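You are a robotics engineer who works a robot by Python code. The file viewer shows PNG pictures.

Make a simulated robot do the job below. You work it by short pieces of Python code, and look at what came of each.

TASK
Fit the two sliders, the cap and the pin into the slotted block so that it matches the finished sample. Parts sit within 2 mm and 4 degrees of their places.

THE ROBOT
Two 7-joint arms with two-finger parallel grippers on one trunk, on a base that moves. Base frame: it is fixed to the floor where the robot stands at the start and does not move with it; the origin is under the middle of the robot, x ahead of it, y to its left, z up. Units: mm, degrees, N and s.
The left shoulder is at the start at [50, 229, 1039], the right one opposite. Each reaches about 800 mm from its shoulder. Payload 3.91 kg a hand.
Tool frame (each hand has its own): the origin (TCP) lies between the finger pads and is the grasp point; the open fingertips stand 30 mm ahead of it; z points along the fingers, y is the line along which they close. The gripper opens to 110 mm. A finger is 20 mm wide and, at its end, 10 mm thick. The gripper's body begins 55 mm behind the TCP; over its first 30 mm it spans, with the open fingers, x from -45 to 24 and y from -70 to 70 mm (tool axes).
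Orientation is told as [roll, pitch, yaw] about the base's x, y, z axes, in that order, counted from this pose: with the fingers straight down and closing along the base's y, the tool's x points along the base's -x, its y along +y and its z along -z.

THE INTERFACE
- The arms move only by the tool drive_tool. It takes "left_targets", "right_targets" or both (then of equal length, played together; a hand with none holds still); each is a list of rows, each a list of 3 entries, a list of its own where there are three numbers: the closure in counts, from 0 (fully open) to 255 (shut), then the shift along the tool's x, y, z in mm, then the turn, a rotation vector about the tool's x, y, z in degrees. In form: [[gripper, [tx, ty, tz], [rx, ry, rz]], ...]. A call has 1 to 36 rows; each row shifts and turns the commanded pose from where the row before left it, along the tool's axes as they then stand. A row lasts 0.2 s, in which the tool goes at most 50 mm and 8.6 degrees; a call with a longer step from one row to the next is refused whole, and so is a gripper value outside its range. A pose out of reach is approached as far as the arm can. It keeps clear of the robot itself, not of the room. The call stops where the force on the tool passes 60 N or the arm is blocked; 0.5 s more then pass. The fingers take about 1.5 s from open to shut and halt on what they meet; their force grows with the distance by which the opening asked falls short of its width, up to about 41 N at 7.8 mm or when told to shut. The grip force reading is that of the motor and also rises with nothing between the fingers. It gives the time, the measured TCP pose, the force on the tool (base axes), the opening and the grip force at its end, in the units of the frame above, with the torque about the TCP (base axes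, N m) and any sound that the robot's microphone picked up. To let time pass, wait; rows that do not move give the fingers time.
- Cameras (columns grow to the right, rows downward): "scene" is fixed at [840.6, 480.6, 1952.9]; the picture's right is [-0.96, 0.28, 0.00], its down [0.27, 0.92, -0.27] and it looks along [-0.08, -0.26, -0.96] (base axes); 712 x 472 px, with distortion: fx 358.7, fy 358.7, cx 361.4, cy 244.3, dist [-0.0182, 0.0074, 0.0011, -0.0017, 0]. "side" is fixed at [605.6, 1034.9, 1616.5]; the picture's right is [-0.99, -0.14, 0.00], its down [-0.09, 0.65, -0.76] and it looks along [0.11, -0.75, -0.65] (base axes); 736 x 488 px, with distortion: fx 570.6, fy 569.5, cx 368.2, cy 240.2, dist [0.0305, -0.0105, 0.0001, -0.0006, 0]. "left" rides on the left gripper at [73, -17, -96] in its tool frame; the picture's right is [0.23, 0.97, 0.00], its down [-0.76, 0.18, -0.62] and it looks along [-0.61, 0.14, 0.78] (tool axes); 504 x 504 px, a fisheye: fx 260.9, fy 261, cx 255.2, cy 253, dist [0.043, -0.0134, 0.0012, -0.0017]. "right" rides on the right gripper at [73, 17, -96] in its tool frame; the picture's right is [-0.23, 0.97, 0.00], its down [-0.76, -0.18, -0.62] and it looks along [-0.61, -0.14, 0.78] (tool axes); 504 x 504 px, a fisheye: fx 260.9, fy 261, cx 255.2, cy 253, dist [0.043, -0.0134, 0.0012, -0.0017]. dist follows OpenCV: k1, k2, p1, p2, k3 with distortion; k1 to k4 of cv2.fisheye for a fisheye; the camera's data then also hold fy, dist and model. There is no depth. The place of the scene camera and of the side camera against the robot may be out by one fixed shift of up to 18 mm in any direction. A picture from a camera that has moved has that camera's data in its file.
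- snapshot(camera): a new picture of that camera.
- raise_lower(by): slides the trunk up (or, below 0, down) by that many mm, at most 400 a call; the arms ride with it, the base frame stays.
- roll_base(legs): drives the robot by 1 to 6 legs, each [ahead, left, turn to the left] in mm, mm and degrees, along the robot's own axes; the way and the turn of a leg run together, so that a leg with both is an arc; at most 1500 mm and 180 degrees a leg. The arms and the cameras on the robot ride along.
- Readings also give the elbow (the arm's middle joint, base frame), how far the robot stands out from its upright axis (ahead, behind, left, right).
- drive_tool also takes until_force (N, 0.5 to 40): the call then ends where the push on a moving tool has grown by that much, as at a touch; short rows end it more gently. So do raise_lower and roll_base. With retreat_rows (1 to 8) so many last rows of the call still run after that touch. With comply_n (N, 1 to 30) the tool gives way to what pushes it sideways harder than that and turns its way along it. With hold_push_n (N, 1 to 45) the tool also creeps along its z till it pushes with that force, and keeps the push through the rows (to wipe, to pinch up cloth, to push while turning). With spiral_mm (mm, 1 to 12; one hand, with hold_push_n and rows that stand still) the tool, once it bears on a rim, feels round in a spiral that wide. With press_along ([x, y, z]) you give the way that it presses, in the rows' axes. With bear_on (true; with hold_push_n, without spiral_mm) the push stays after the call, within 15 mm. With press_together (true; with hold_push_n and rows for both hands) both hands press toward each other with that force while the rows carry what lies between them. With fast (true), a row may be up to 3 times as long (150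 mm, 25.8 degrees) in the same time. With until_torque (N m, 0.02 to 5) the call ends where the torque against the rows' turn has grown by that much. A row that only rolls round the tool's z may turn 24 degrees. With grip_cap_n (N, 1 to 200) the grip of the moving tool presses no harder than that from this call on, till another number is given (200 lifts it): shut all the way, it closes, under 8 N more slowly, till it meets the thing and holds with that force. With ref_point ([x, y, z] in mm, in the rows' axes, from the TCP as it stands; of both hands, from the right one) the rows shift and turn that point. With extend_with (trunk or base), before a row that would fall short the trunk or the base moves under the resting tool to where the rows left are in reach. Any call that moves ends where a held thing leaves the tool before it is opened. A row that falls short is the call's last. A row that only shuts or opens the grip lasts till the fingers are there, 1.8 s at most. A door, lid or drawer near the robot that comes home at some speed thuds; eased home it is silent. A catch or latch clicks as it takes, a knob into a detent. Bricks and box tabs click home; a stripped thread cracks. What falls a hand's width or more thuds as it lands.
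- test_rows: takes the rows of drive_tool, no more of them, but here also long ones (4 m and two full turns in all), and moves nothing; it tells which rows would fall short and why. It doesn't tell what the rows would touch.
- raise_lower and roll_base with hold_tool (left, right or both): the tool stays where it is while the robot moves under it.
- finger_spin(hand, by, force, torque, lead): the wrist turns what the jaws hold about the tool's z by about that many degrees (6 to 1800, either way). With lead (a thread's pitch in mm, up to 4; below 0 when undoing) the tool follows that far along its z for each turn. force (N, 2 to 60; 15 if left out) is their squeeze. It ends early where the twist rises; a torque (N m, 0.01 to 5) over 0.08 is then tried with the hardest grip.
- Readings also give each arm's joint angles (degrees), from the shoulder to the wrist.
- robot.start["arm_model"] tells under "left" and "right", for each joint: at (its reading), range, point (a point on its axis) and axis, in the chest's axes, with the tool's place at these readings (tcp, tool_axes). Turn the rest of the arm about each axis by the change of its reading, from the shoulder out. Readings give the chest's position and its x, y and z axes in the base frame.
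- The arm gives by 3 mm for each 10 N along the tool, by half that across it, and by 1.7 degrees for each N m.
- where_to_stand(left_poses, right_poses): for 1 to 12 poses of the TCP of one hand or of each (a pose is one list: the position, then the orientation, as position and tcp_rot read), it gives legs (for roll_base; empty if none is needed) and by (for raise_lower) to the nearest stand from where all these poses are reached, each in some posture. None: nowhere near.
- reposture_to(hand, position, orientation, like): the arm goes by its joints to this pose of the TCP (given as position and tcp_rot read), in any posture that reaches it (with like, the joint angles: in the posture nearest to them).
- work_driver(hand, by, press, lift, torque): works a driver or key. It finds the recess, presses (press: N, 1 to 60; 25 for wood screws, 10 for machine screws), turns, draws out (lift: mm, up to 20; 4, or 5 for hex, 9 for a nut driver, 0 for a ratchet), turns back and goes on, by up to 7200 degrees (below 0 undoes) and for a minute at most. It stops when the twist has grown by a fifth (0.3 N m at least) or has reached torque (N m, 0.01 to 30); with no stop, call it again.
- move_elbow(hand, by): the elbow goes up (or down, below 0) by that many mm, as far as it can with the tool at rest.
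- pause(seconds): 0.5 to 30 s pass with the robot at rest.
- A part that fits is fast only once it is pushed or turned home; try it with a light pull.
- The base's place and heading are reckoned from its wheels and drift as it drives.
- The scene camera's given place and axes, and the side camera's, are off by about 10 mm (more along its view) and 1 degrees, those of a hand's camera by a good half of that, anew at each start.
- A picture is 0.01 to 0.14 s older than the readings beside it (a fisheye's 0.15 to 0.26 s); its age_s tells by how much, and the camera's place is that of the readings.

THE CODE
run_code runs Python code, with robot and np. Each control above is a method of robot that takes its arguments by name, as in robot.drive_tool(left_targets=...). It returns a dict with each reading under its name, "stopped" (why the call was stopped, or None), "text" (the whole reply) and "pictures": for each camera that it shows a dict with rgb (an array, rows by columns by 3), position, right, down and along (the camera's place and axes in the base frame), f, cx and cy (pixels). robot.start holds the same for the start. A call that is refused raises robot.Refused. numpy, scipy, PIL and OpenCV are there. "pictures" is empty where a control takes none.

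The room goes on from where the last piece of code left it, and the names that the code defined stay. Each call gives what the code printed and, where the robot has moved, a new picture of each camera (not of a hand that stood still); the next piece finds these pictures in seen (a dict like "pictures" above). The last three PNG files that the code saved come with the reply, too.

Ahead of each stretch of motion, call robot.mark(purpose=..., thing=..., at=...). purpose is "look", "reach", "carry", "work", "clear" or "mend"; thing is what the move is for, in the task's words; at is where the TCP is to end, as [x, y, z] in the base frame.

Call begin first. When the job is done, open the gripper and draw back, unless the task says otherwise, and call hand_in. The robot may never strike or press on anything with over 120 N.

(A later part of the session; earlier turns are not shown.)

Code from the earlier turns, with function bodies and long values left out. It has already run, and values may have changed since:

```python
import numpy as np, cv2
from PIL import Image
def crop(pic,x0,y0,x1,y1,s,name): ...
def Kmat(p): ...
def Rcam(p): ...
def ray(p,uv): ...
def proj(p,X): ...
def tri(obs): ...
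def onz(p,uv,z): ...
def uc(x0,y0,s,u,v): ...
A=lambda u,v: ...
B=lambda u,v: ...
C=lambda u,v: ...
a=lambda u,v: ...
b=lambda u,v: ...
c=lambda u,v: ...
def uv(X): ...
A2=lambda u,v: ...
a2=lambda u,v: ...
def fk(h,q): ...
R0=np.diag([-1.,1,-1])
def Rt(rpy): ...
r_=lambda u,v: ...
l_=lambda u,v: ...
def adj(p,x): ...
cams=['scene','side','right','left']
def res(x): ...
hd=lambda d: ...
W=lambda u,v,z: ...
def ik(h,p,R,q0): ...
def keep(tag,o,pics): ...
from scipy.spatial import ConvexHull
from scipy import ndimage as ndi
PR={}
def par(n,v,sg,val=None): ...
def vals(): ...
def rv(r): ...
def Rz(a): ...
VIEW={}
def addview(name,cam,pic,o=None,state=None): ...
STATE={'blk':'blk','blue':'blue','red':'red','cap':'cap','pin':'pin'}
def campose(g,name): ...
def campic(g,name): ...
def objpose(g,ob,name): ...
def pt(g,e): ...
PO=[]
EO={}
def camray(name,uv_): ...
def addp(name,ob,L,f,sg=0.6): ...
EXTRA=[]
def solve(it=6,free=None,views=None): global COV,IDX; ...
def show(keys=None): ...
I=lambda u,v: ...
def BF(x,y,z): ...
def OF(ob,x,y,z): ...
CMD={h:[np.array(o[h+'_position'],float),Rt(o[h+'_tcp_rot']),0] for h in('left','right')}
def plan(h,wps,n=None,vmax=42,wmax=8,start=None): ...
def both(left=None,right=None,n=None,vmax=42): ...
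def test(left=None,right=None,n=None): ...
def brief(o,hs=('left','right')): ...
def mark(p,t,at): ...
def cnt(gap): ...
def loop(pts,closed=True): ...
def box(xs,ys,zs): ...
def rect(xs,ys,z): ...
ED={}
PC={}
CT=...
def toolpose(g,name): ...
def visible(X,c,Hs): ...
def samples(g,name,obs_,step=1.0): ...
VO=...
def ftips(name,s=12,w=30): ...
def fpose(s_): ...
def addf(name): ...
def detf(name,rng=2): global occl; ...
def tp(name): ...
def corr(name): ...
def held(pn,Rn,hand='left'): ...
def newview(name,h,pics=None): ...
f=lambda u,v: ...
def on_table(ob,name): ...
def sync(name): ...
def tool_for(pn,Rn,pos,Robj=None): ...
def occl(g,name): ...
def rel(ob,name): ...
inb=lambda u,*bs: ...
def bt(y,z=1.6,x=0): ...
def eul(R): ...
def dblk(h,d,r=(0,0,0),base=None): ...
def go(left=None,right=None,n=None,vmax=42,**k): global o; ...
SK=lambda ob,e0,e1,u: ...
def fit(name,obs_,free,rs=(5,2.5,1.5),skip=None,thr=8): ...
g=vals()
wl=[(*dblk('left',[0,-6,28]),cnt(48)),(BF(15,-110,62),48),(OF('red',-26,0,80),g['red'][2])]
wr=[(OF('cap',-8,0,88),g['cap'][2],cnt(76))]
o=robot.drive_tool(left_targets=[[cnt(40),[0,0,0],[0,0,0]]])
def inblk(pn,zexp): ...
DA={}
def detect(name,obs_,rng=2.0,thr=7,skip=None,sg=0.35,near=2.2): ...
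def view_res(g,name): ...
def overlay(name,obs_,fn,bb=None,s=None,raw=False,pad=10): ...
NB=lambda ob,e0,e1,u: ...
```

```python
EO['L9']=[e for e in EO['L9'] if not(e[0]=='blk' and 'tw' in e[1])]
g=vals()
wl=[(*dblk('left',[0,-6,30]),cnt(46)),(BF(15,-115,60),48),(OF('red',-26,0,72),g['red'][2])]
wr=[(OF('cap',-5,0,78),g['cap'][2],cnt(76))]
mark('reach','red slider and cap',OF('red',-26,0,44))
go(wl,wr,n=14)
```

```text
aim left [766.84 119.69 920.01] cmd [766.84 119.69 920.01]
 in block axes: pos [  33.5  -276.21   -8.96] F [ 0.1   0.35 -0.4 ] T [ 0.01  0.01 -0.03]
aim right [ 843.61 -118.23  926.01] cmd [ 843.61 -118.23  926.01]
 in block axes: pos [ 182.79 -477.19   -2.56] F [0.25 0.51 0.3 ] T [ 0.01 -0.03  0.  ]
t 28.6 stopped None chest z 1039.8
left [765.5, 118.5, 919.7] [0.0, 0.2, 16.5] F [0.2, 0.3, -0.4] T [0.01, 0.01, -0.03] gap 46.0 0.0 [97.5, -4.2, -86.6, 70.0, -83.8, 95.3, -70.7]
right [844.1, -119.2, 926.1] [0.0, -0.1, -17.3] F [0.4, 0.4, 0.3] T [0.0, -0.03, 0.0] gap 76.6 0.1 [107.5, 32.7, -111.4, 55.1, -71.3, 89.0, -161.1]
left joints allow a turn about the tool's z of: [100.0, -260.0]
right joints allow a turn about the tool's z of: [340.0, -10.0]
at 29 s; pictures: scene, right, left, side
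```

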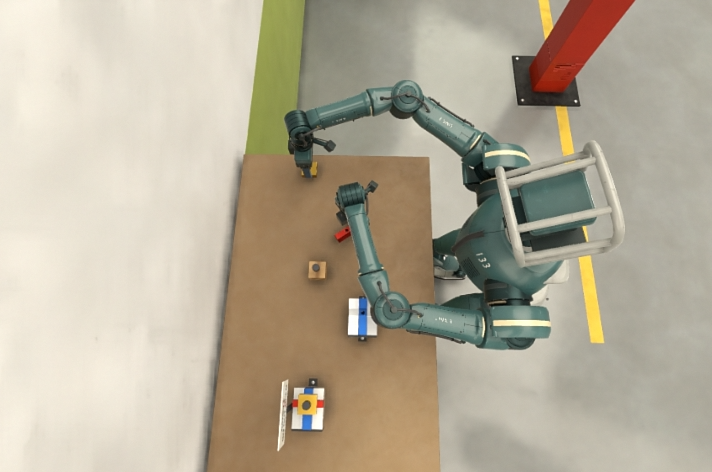

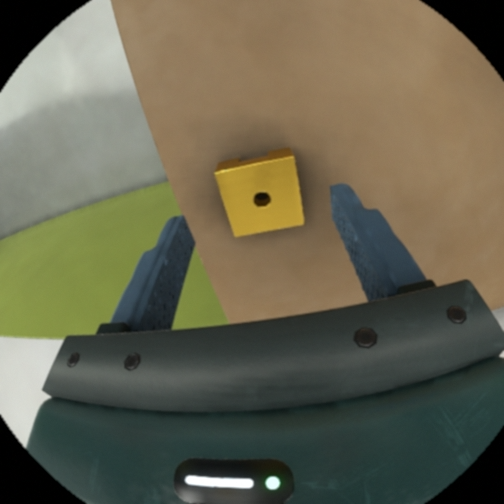

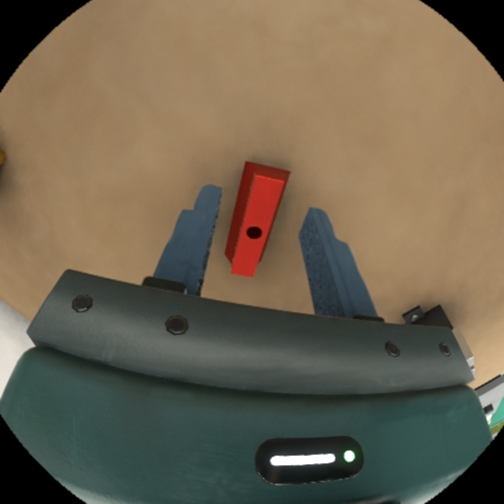

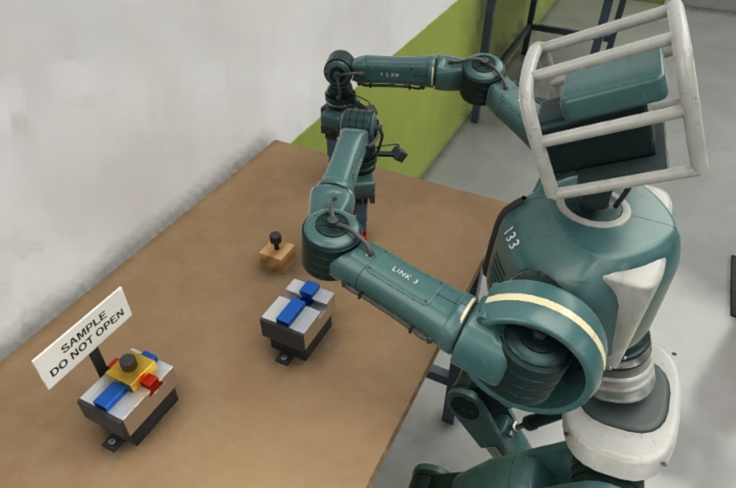

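```python
keep('m10',o,seen);newview('L10','left');newview('R10','right');addview('sd10','side',seen['side'])
def hole(name,ob,e,rad=9,sg=.25):
    g=vals();R,t=objpose(g,ob,name);u=proj(campic(g,name),R@pt(g,e)+t);im=VIEW[name]['pic']['rgb'].astype(float).max(2)
    yy,xx=np.mgrid[:im.shape[0],:im.shape[1]]
    for k in range(5):
        r=np.hypot(xx-u[0],yy-u[1]);bg=np.median(im[(r>rad-1.5)&(r<rad)]);lo=im[r<rad].min();w=np.clip(((bg-im)/(bg-lo)-.15)/.3,0,1)*(r<rad);u=np.array([(w*xx).sum(),(w*yy).sum()])/w.sum()
    PO.append((name,ob,e,camray(name,u),sg));print('hole',u,'r px',np.sqrt(w.sum()/np.pi))
hole('L10','red','0,0,rH',10);hole('R10','cap','0,0,cH',15)
solve(2,free=['n_L10','n_R10'],views=['L10','R10'])
detf('R10');detf('L10');detect('sd10',['blk','blue'],rng=1.5)
fit('L10',['red'],[],rs=(2.5,1.5));fit('R10',['cap'],[],rs=(2.5,1.5))
show(['red','cap','zt','rH','rw','rb','rd','rl','cs','cH','c1','c2','ch','bH','n_L10','n_R10','bh','dd'])
print(tp('L10'),corr('L10'));print(tp('R10'),corr('R10'))
overlay('L10',['red'],'a.png',raw=True,s=7);overlay('R10',['cap'],'b.png',raw=True)
```

```text
hole [253.79 232.18] r px 7.435821720494944
hole [261.49 198.76] r px 8.210687018230692
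L10 (335, 0.33) max 1.0
R10 (329, 0.31) max 1.01
red [791.69 127.13  16.52] [0.34 0.31 0.12]
cap [ 848.3  -119.15  -17.31] [0.48 0.53 0.19]
n_L10 [-0.1   0.87  0.32  0.02  0.07  0.04] [0.4  0.44 0.43 0.13 0.12 0.12]
n_R10 [ 0.52 -0.47  1.1  -0.01  0.06 -0.03] [0.48 0.5  0.5  0.14 0.13 0.15]
zt 847.60(0.53)  rH 21.67(0.11)  rw 8.75(0.05)  rb 15.45(0.06)  rd 11.64(0.16)  rl 39.72(0.08)  cs 23.91(0.09)  cH 20.03(0.28)  c1 12.50(3.00)  c2 10.00(3.00)  ch 10.46(0.33)  bH 41.76(0.17)  bh 80.44(0.34)  dd 12.15(0.11)  
(array([766.27, 117.76, 919.8 ]), array([ 0.02,  0.1 , 16.59])) (array([0.57, 1.93, 0.21]), array([-0.02, -0.1 , -0.07]))
(array([ 843.48, -119.17,  925.08]), array([  0.03,   0.01, -17.34])) (array([0.13, 0.94, 0.92]), array([-0.03, -0.01, -0.01]))
a.png L10 [213, 150, 300, 286] 7
b.png R10 [203, 136, 313, 246] 7
at 29 s; pictures: a.png, b.png
```

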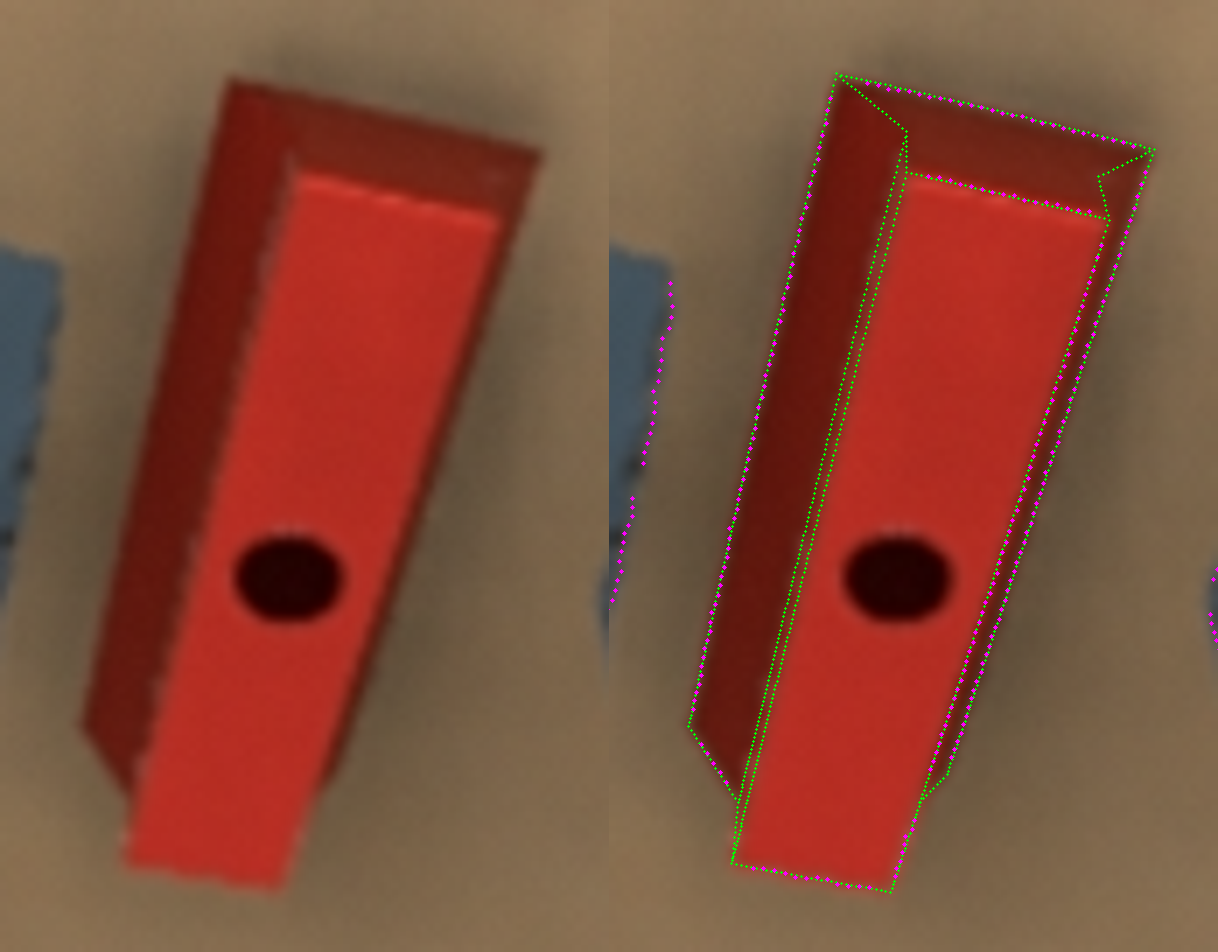

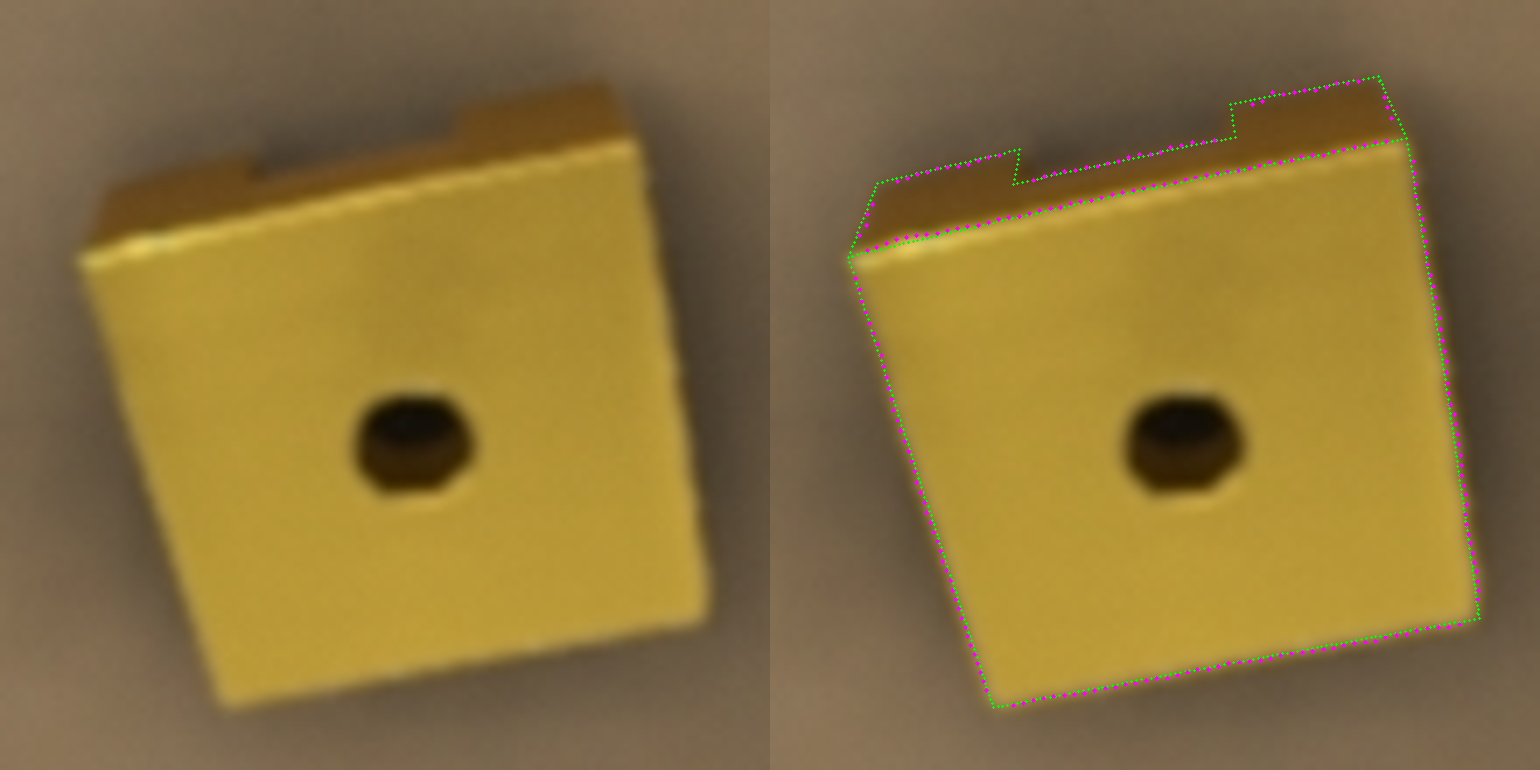

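```python
g=vals();dl,el=corr('L10');dr,er=corr('R10')
tl=OF('red',-25.5,0,43.8)+dl;tr=OF('cap',0,0,42)+dr
mark('reach','red slider and cap',tl)
kw,end=both([(tl,np.array([0,0,g['red'][2]])+el,cnt(28))],[(tr,np.array([0,0,g['cap'][2]])+er,cnt(59))],n=4)
for h in end:
    kw[h+'_targets']+=[[255,[0,0,0],[0,0,0]]];CMD[h]=[end[h][0],end[h][1],255]
o=robot.drive_tool(**kw);print(tl,tr);brief(o)
```

```text
[767.82 121.82 891.61] [ 848.44 -118.21  890.52]
t 30.6 stopped None chest z 1039.7
left [766.4, 120.2, 892.8] [0.1, -0.2, 16.4] F [0.0, 0.1, -0.3] T [-0.01, 0.05, -0.02] gap 16.8 41.2 [95.0, -3.6, -88.6, 71.6, -85.8, 92.7, -70.2]
right [848.9, -120.7, 888.9] [0.0, 0.0, -17.3] F [0.9, 0.8, 0.2] T [-0.03, 0.01, 0.0] gap 47.4 41.2 [103.8, 32.2, -111.6, 54.5, -72.4, 85.5, -161.3]
left joints allow a turn about the tool's z of: [100.0, -240.0]
right joints allow a turn about the tool's z of: [340.0, -10.0]
at 31 s; pictures: scene, right, left, side
```

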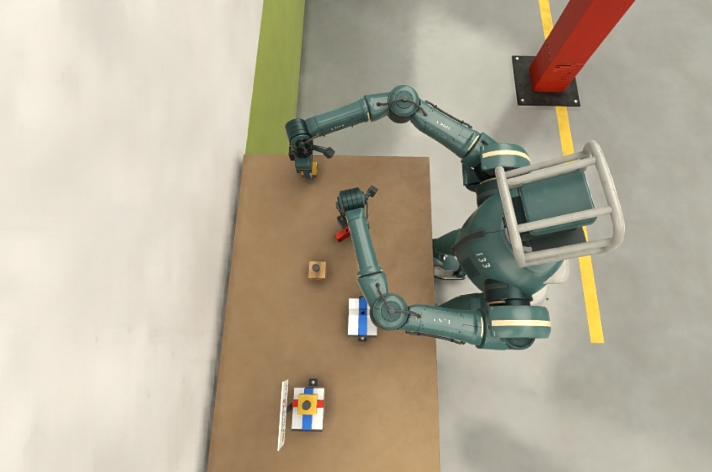

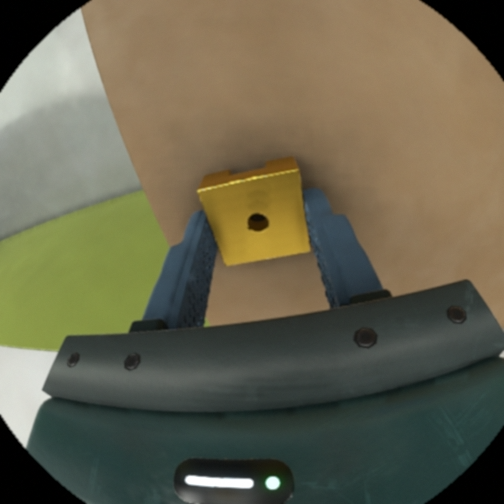

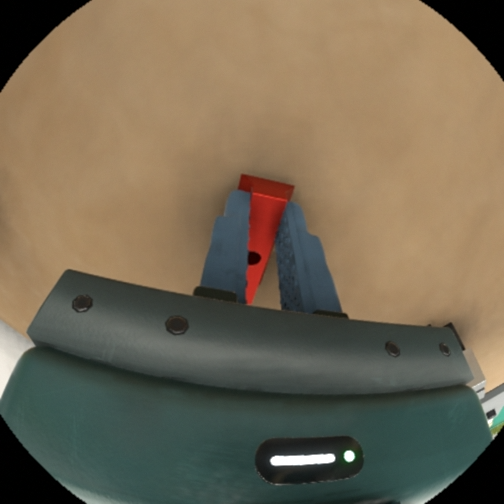

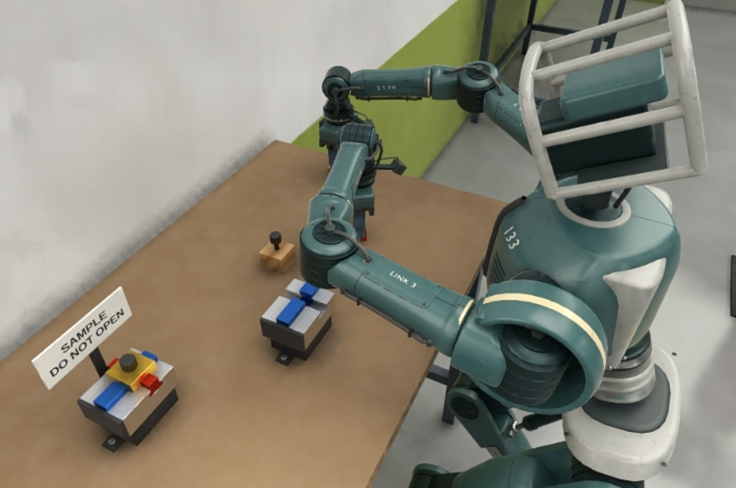

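```python
keep('m11',o,seen)
def held(pn,Rn,hand='left'):
    def f(g,name):
        nm=name if VIEW[name]['cam']==hand else VIEW[name]['w_'+hand]
        R,t=toolpose(g,nm);x=g[pn];return R@rv(x[3:])@Rn,t+R@x[:3]
    return f
def occl(g,name):
    Hs=[]
    for ob in PC:
        if VIEW[name]['state'].get(ob) is None: continue
        R,t=objpose(g,ob,name)
        for p_ in PC[ob]: Hs.append(ConvexHull(np.array([R@pt(g,e)+t for e in p_])).equations)
    for nm in {name}|{VIEW[name].get(k,name) for k in('with','w_left','w_right')}:
        v=VIEW[nm]
        if v['cam'] in CT:
            R,t=toolpose(g,nm);gp=v['o'][v['cam']+'_finger_gap']/2;bx=[]
            for s_ in(-1,1): bx+=[([-11.5,11.5],[s_*(gp-.5),s_*(gp+11)],[-55,31.5]),([-11.5,11.5],[s_*(gp-.5),s_*(gp+14.5)],[-55,4])]
            if nm!=name: bx+=[([-47,26],[-72,72],[-150,-53])]
            for xs,ys,zs in bx: Hs.append(ConvexHull(np.array([R@np.array([x,y,z])+t for x in xs for y in ys for z in zs])).equations)
    return Hs
LAST={}
def newviews(i,hs=('left','right'),side=True):
    ns=[]
    for h in hs:
        n=h[0].upper()+str(i);newview(n,h,seen if h in seen else robot.snapshot(camera=h)['pictures']);LAST[h]=n;ns.append(n)
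    if side: addview('sd%s'%i,'side',seen['side']);ns.append('sd%s'%i)
    for n in ns:
        for h in LAST:VIEW[n]['w_'+h]=LAST[h]
par('hr',[-25.5,.2,43.8,0,0,.25],[2,.25,2,.4,.4,.2]);par('hc',[0,0,42,0,0,0],[2,.5,2,.4,.4,.4])
STATE['red']=held('hr',R0,'left');STATE['cap']=held('hc',R0,'right')
newviews(11,side=False)
EXTRA.extend([on_table('red','L11'),on_table('cap','R11'),lambda g:(Rz(g['red'][2]).T@(objpose(g,'red','L11')[1]-objpose(g,'red','L10')[1]))[0]/.15,lambda g:(Rz(g['cap'][2]).T@(objpose(g,'cap','R11')[1]-objpose(g,'cap','R10')[1]))[0]/.15])
hole('R11','cap','0,0,cH',17)
fit('L11',['red'],['hr'],rs=(3,1.5));fit('R11',['cap'],['hc'],rs=(3,1.5))
show(['hr','hc','zt','rH','rw','rb','rd','rl','cs','cH','c1','c2','ch','bH','bh','dd'])
print(tp('L11'),corr('L11'));print(tp('R11'),corr('R11'))
overlay('L11',['red'],'a.png',raw=True,s=6)
g=vals();ya=g['blk'][2];dl=np.array([0,1.2,0]);
p,e=tool_for('hr',R0,[-g['a']-g['rl']-10,0,-g['dd']+.4]);print(p,e)
wl=[(CMD['left'][0]+np.array([-5,8,30]),14),(BF(-85,-150,32),ya+12),(BF(-119,-62,33),ya),(p+dl,e)]
wr=[(CMD['right'][0]+np.array([-2,8,32]),ya+1),(BF(90,-370,50),ya+8),(BF(-25,-205,70),ya+25)]
test(wl,wr)
test(wl+[(BF(-60,190,110),ya-20)],wr+[(BF(0,0,70),ya),(BF(0,0,42),ya),(BF(0,0,125),ya)])
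```

```text
hole [257.32 221.31] r px 10.222516148684395
L11 (84, 0.28) max 1.01
R11 (232, 0.5) max 1.01
hr [-25.73   0.18  43.96  -0.01   0.03   0.09] [0.33 0.17 0.56 0.17 0.15 0.11]
hc [ 0.69 -0.11 41.68 -0.04 -0.11 -0.14] [0.35 0.25 0.48 0.16 0.14 0.12]
zt 847.60(0.48)  rH 21.60(0.10)  rw 8.75(0.05)  rb 15.53(0.05)  rd 11.55(0.15)  rl 39.74(0.07)  cs 23.85(0.08)  cH 20.01(0.18)  c1 12.50(3.00)  c2 10.00(3.00)  ch 10.39(0.21)  bH 41.73(0.16)  bh 80.40(0.33)  dd 12.16(0.11)  
(array([766.91, 119.86, 891.54]), array([-0.02, -0.07, 16.42])) (array([0.91, 1.96, 0.07]), array([-0.01, -0.03,  0.04]))
(array([ 848.7 , -120.09,  889.25]), array([ -0.03,   0.08, -17.45])) (array([-0.26,  1.88,  1.27]), array([-0.01, -0.09,  0.14]))
a.png L11 [228, 162, 304, 311] 6
[710.7  427.53 960.2 ] [ -0.01  -0.03 -18.22]
12 every row is in reach
23 right hand would fall short: row 23 (row 23: the arm would meet the robot's body; short by 35.0 mm and 0.0 degrees; no clear posture reaches the last pose from here; it does with the base 141.0 mm ahead and 141.0 to the left; with extend_with the robot looks for a place from which the rows are in reach)
at 31 s; pictures: scene, side, a.png
```

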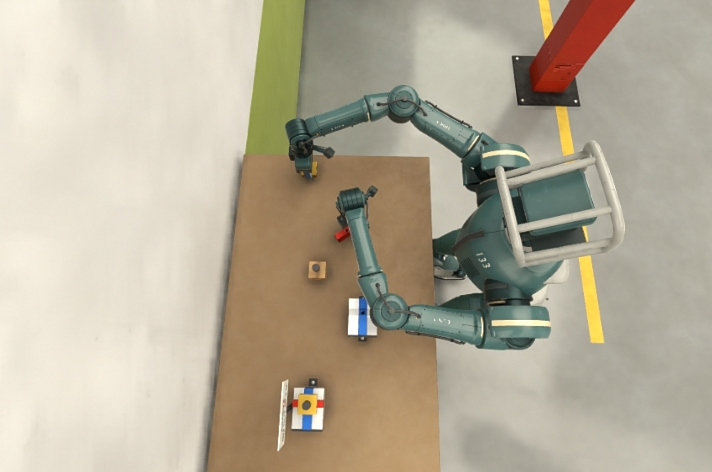

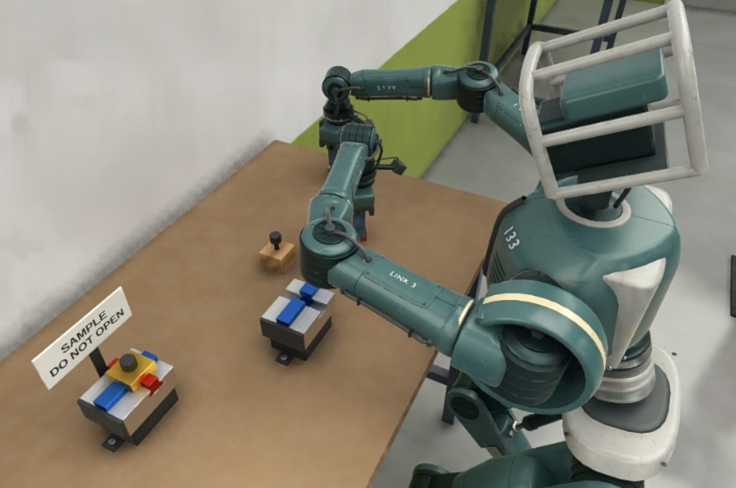

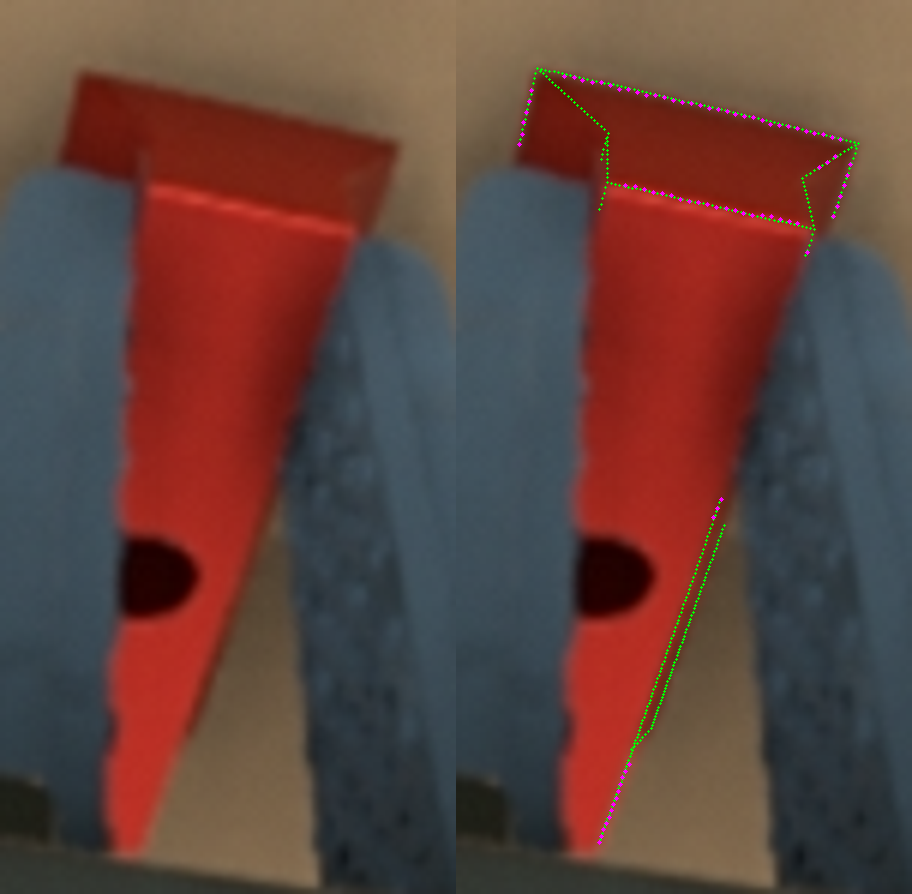

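```python
mark('carry','red slider and cap',p)
go(wl,wr,n=17)
```

```text
aim left [710.7  428.73 960.2 ] cmd [710.7  428.73 960.2 ]
 in block axes: pos [-115.61   -1.03   31.  ] F [-0.63 -0.63 -0.9 ] T [-0.    0.04  0.02]
aim right [732.25 204.69 998.  ] cmd [732.25 204.69 998.  ]
 in block axes: pos [ -23.54 -207.98   70.5 ] F [-0.57 -0.82 -1.8 ] T [-0.01 -0.03 -0.01]
t 34.5 stopped None chest z 1039.8
left [710.3, 426.8, 959.0] [-0.2, 0.2, -18.2] F [-0.8, -0.4, -0.9] T [0.01, 0.04, 0.02] gap 16.8 40.6 [96.7, 52.8, -71.8, 132.6, -70.6, 104.1, -97.3]
right [732.7, 201.4, 998.5] [0.0, -0.1, 6.5] F [-0.8, -0.6, -1.8] T [-0.02, -0.02, -0.01] gap 47.4 40.6 [122.6, 19.4, -101.0, 99.1, -59.7, 86.2, -128.9]
left joints allow a turn about the tool's z of: [70.0, -280.0]
right joints allow a turn about the tool's z of: [340.0, -50.0]
at 34 s; pictures: scene, right, left, side
```

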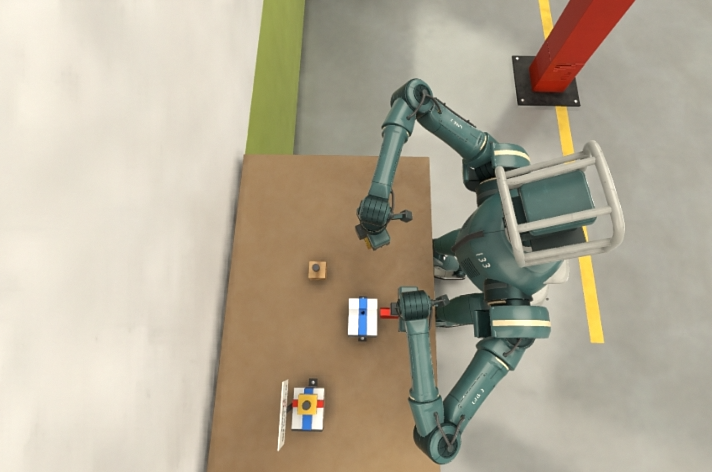

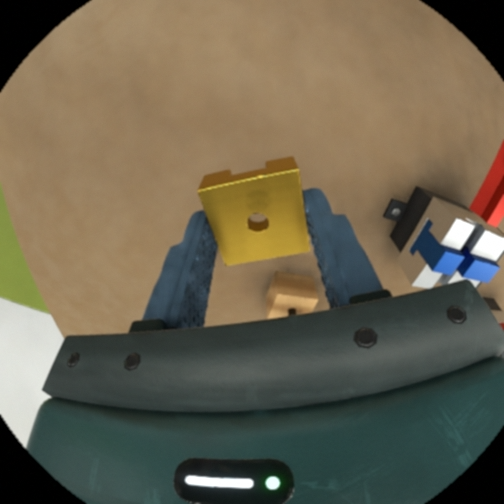

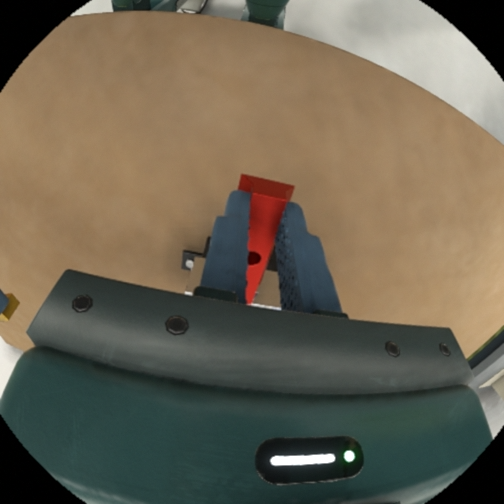

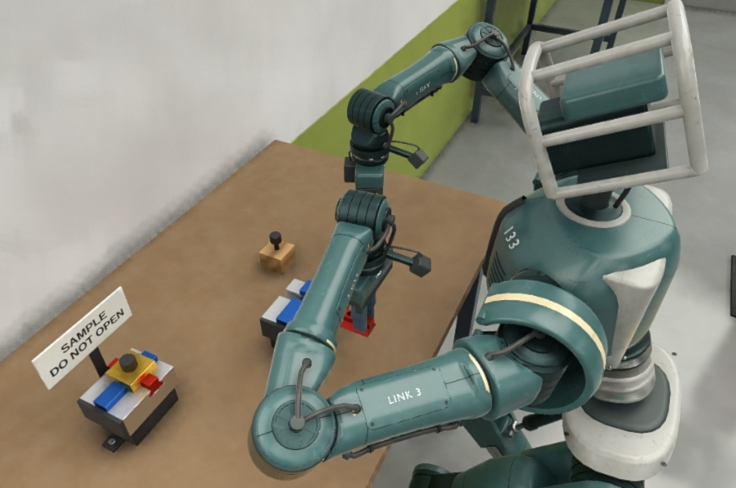

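```python
keep('m12',o,seen)
par('hr2',PR['hr'][0],10);STATE['red']=held('hr2',R0,'left');EXTRA.append(lambda g:(g['hr2']-g['hr'])/np.array([.15,.1,.1,.2,.3,.1]))
par('hc2',PR['hc'][0],10);STATE['cap']=held('hc2',R0,'right');EXTRA.append(lambda g:(g['hc2']-g['hc'])/np.array([.15,.1,.1,.2,.3,.1]))
newviews(12);addview('sc12','scene',seen['scene']);VIEW['sc12'].update(w_left='L12',w_right='R12')
overlay('L12',['blk','red'],'a.png',bb=[170,165,310,320],s=6,raw=True)
overlay('R12',['blk','red','blue'],'b.png',bb=[380,135,504,295],s=7,raw=True)
overlay('sd12',['blk','red','blue'],'c.png',bb=[330,295,385,345],s=12,raw=True)
```

```text
a.png L12 [170, 165, 310, 320] 6
b.png R12 [380, 135, 504, 295] 7
c.png sd12 [330, 295, 385, 345] 12
at 34 s; pictures: a.png, b.png, c.png
```

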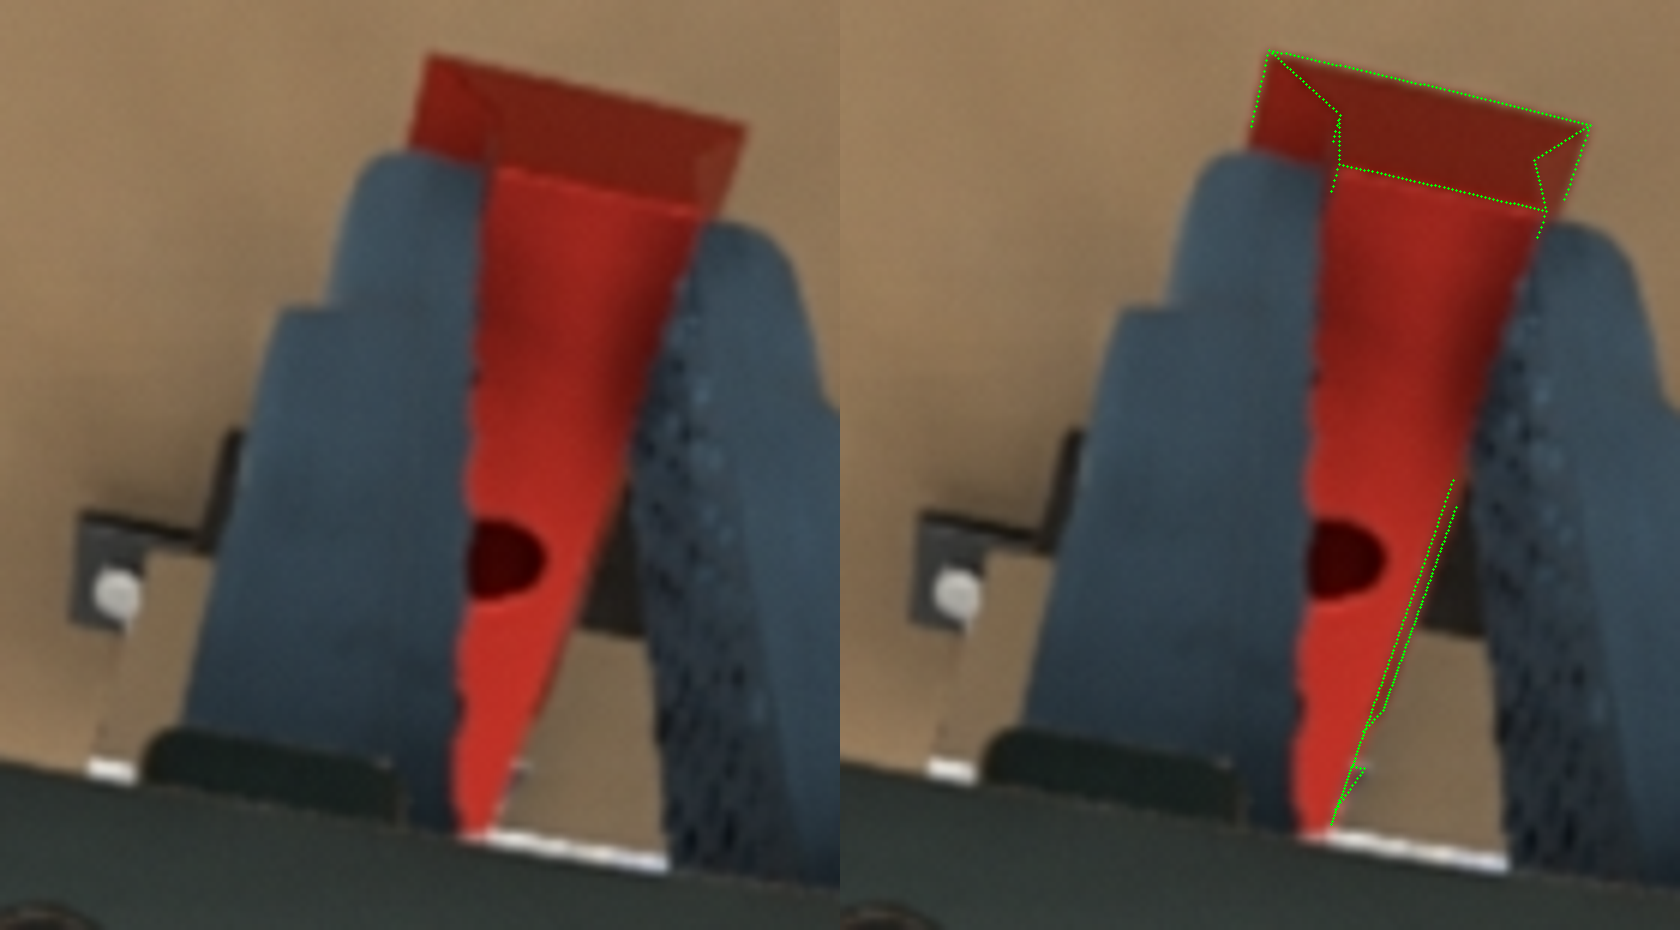

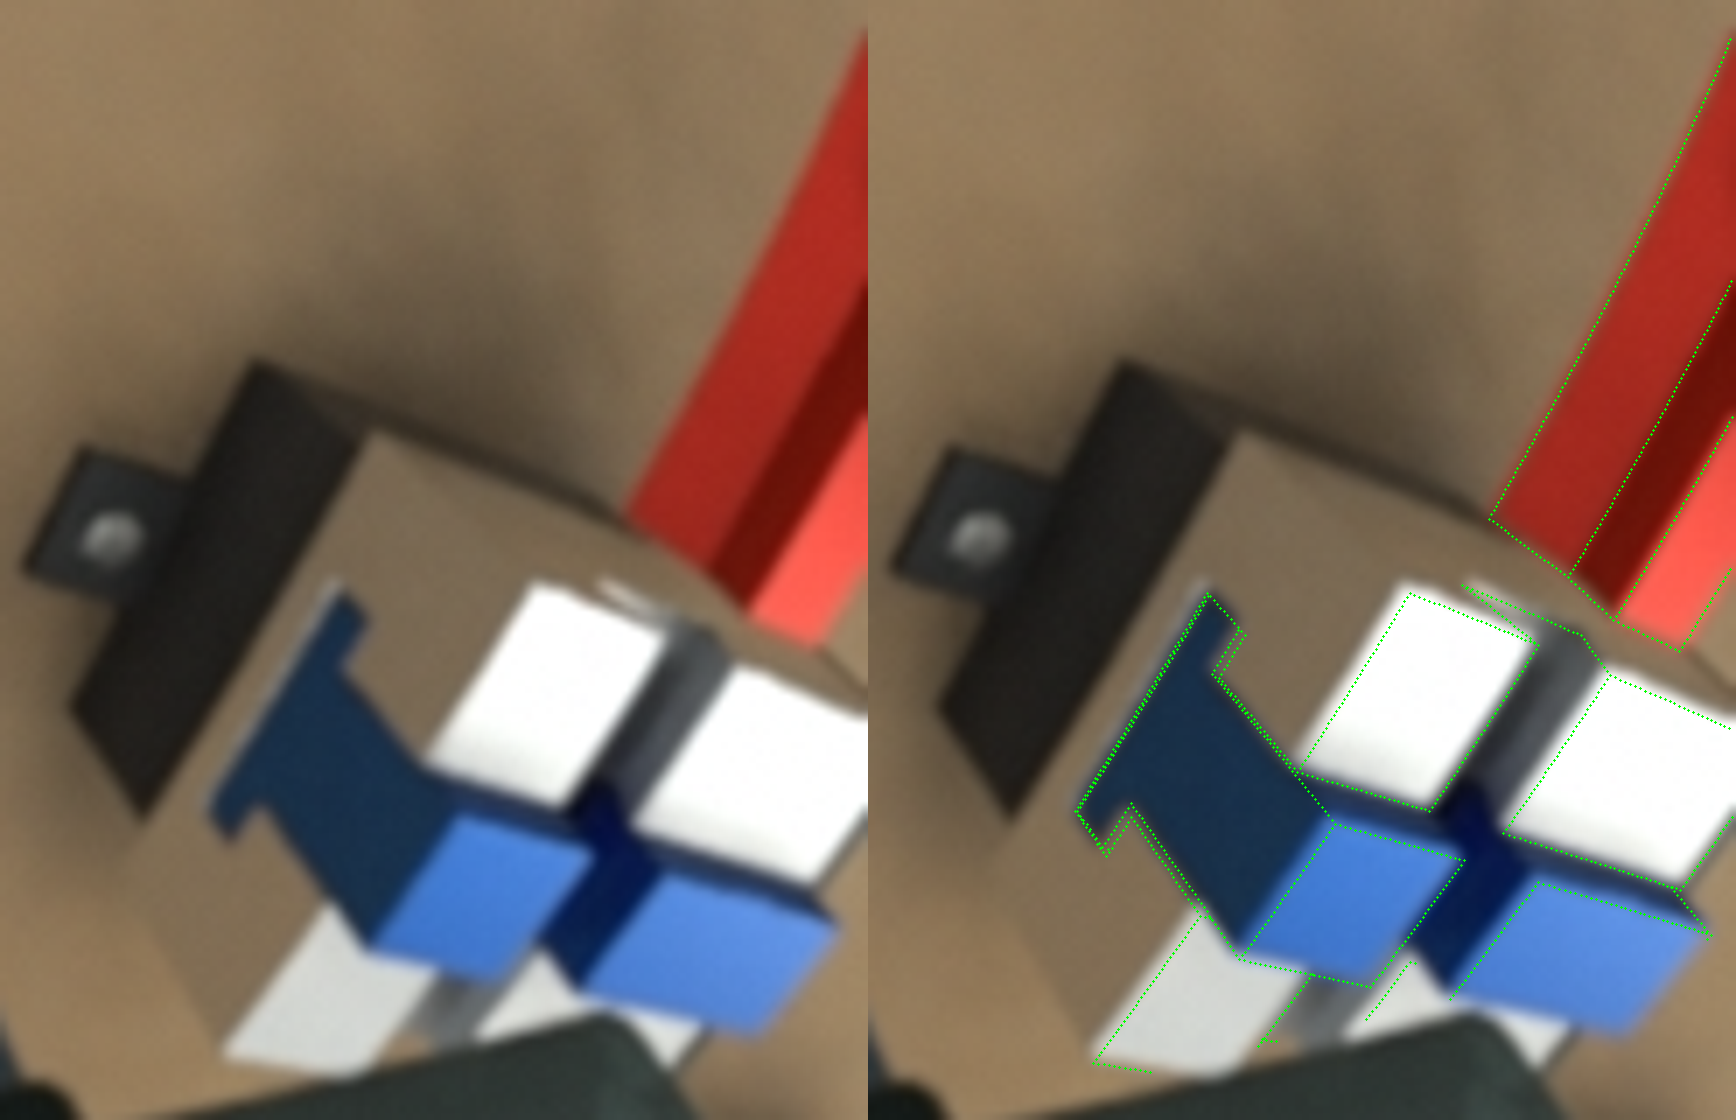

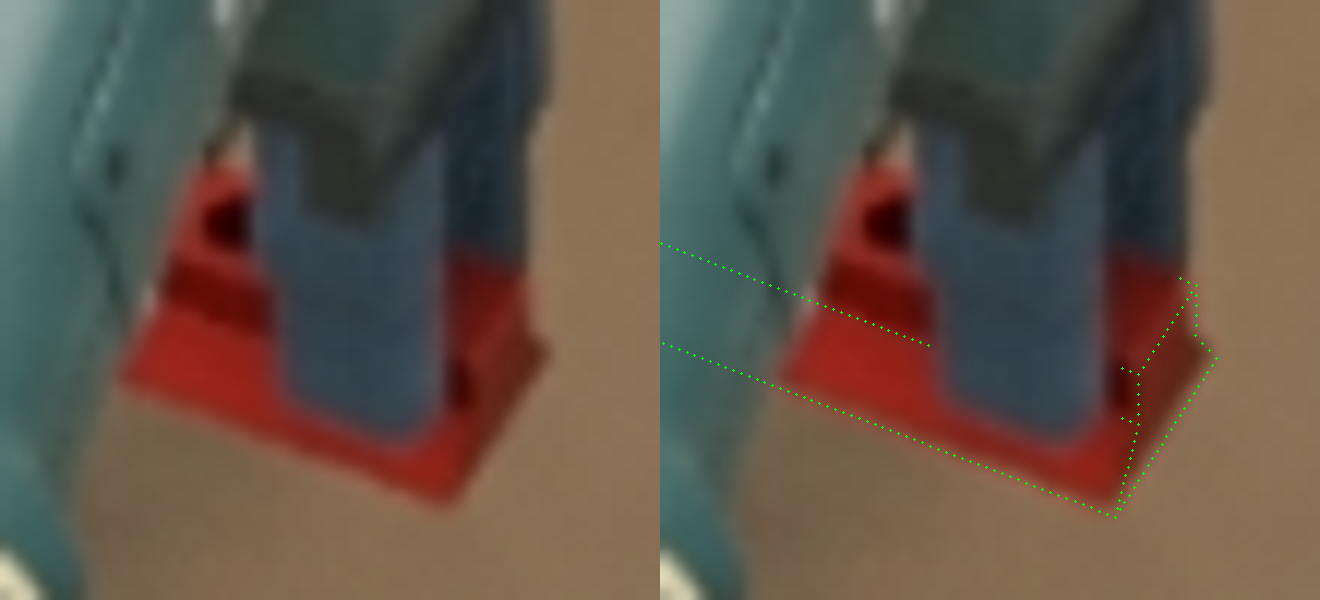

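```python
for n,v in dict(bt=38,pa=38,py0=-36,tbw=12,tby=-62,boy=-50,boz=8).items():par(n,v,5)
addp('L2','blk',{'tbw,tby,-bh':(516,50),'-tbw,tby,-bh':(720,90),'0,boy,boz-bh':(597,170),'pa,py0,-bh':(291,192),'-pa,py0,-bh':(865,300)},lambda u,v:uc(165,180,9,u,v),.5)
addp('L7','blk',{'0,boy,boz-bh':(785,98)},lambda u,v:uc(185,75,8,u,v),.4)
addp('R12','blk',{'0,boy,boz-bh':(112,540),'-pa,py0,-bh':(256,358),'pa,py0,-bh':(68,708),'-a,y0,-bt':(372,428),'-tbw,tby,-bh':(82,443),'tbw,tby,-bh':(20,572)},lambda u,v:uc(380,135,7,u,v),.6)
addp('L12','blk',{'0,boy,boz-bh':(118,593),'-tbw,tby,-bh':(80,509),'-pa,py0,-bh':(227,428),'-a,y0,-bt':(147,548),'-a,y0,0':(90,759)},lambda u,v:uc(170,165,6,u,v),.5)
solve(3)
PC['blk'][0]=box(['-a','a'],['y0','y1'],['-bt','-D']);PC['blk'][1]=box(['-a','a'],['y1','y1+4'],['-bt','0']);PC['blk']+=[box(['-pa','pa'],['py0','y1-2'],['-bh','-bt']),box(['-tbw','tbw'],['tby','py0+1'],['-bh','3-bh'])]
ED['ped']=[('-a,y0+4,-bt','-a,y1-25,-bt'),('-a+9,y0,-bt','a-12,y0,-bt'),('-pa,py0,-bh','-tbw,py0,-bh'),('pa,py0,-bh','tbw,py0,-bh'),('-pa,py0,-bh','-pa,y1-10,-bh'),('-pa,py0,-bh','-pa,py0,-bt'),('pa,py0,-bh','pa,py0,-bt')]
STATE['ped']=lambda g,name:objpose(g,'blk',name)
for v in VIEW.values():v['state']['ped']=STATE['ped']
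for k in range(2):
    for n in['L1','R1','L2','L5','L6','L12','R12']:detect(n,['ped'],rng=1.5)
    detect('R12',['blk','blue','red','cap'],rng=1.5,skip=lambda ob,e0,e1,u:(ob in('blk','blue') and u[0]<445 and u[1]<262))
    detect('L12',['red'],rng=1.5,near=1.8);detect('sd12',['red'],rng=1.3,near=1.8,skip=lambda ob,e0,e1,u:u[0]<343);detect('sc12',['red'],rng=1.3,near=1.5)
    c_=solve(2)
print(c_);show(['hr2','hc2','n_L12','n_R12','zt','rH','rw','rb','rd','rl','bh','dd','db','dw','bt','pa','py0'])
r=rel('red','L12');print('nose',r[:3]+rv(r[3:])@np.array([39.7,0,0]));print(tp('L12'),corr('L12'))
overlay('R12',['blk','red','blue','ped'],'b.png',bb=[400,150,504,260],s=11)
overlay('L12',['blk','red','ped'],'a.png',bb=[170,225,300,320],s=10)
```

```text
{'sc0': (138, 0.32), 'sd0': (407, 0.39), 'L1': (635, 0.48), 'R1': (607, 0.57), 'L2': (570, 0.42), 'R2': (176, 0.23), 'L3': (554, 0.38), 'L4': (518, 0.36), 'L5': (404, 0.51), 'sd5': (40, 1.02), 'L6': (428, 0.37), 'sd6': (41, 0.81), 'L7': (587, 0.38), 'L8': (559, 0.3), 'L9': (655, 0.52), 'L10': (335, 0.32), 'R10': (329, 0.32), 'sd10': (168, 0.41), 'L11': (84, 0.26), 'R11': (232, 0.53), 'L12': (119, 0.62), 'R12': (639, 0.37), 'sd12': (28, 0.72), 'sc12': (12, 0.27), 'x0': (3, 0.25), 'x1': (1, 0.01), 'x2': (6, 0.6), 'x3': (6, 0.3), 'x4': (6, 0.32), 'x5': (6, 0.09), 'x6': (3, 0.33), 'x7': (3, 0.28), 'x8': (1, 0.14), 'x9': (1, 0.02), 'x10': (6, 0.3), 'x11': (6, 0.49)}
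hr2 [-25.66   0.15  43.77  -0.22   0.01   0.08] [0.28 0.17 0.44 0.21 0.16 0.1 ]
hc2 [ 0.47 -0.09 41.5  -0.04 -0.22 -0.04] [0.33 0.25 0.46 0.2  0.17 0.11]
n_L12 [-0.53 -0.22  0.59  0.03 -0.03  0.09] [0.4  0.43 0.4  0.12 0.11 0.11]
n_R12 [-0.05  0.62  0.83  0.04 -0.18 -0.06] [0.43 0.43 0.39 0.09 0.1  0.09]
zt 847.65(0.44)  rH 21.62(0.09)  rw 8.72(0.04)  rb 15.54(0.05)  rd 11.50(0.12)  rl 39.73(0.07)  bh 80.13(0.21)  dd 12.17(0.11)  db 15.00(3.00)  dw 9.18(0.02)  bt 39.82(0.14)  pa 34.58(0.07)  py0 -32.10(0.15)  
red in block [-89.26  -0.43 -12.34  -0.04   0.     0.18] +- [0.16 0.15 0.15 0.23 0.18 0.15]
nose [-49.56  -0.31 -12.34]
(array([711.13, 427.03, 959.21]), array([ -0.26,   0.  , -18.04])) (array([-0.43,  1.69,  0.99]), array([ 0.25, -0.03, -0.17]))
b.png R12 [400, 150, 504, 260] 11
a.png L12 [170, 225, 300, 320] 10
at 34 s; pictures: b.png, a.png
```

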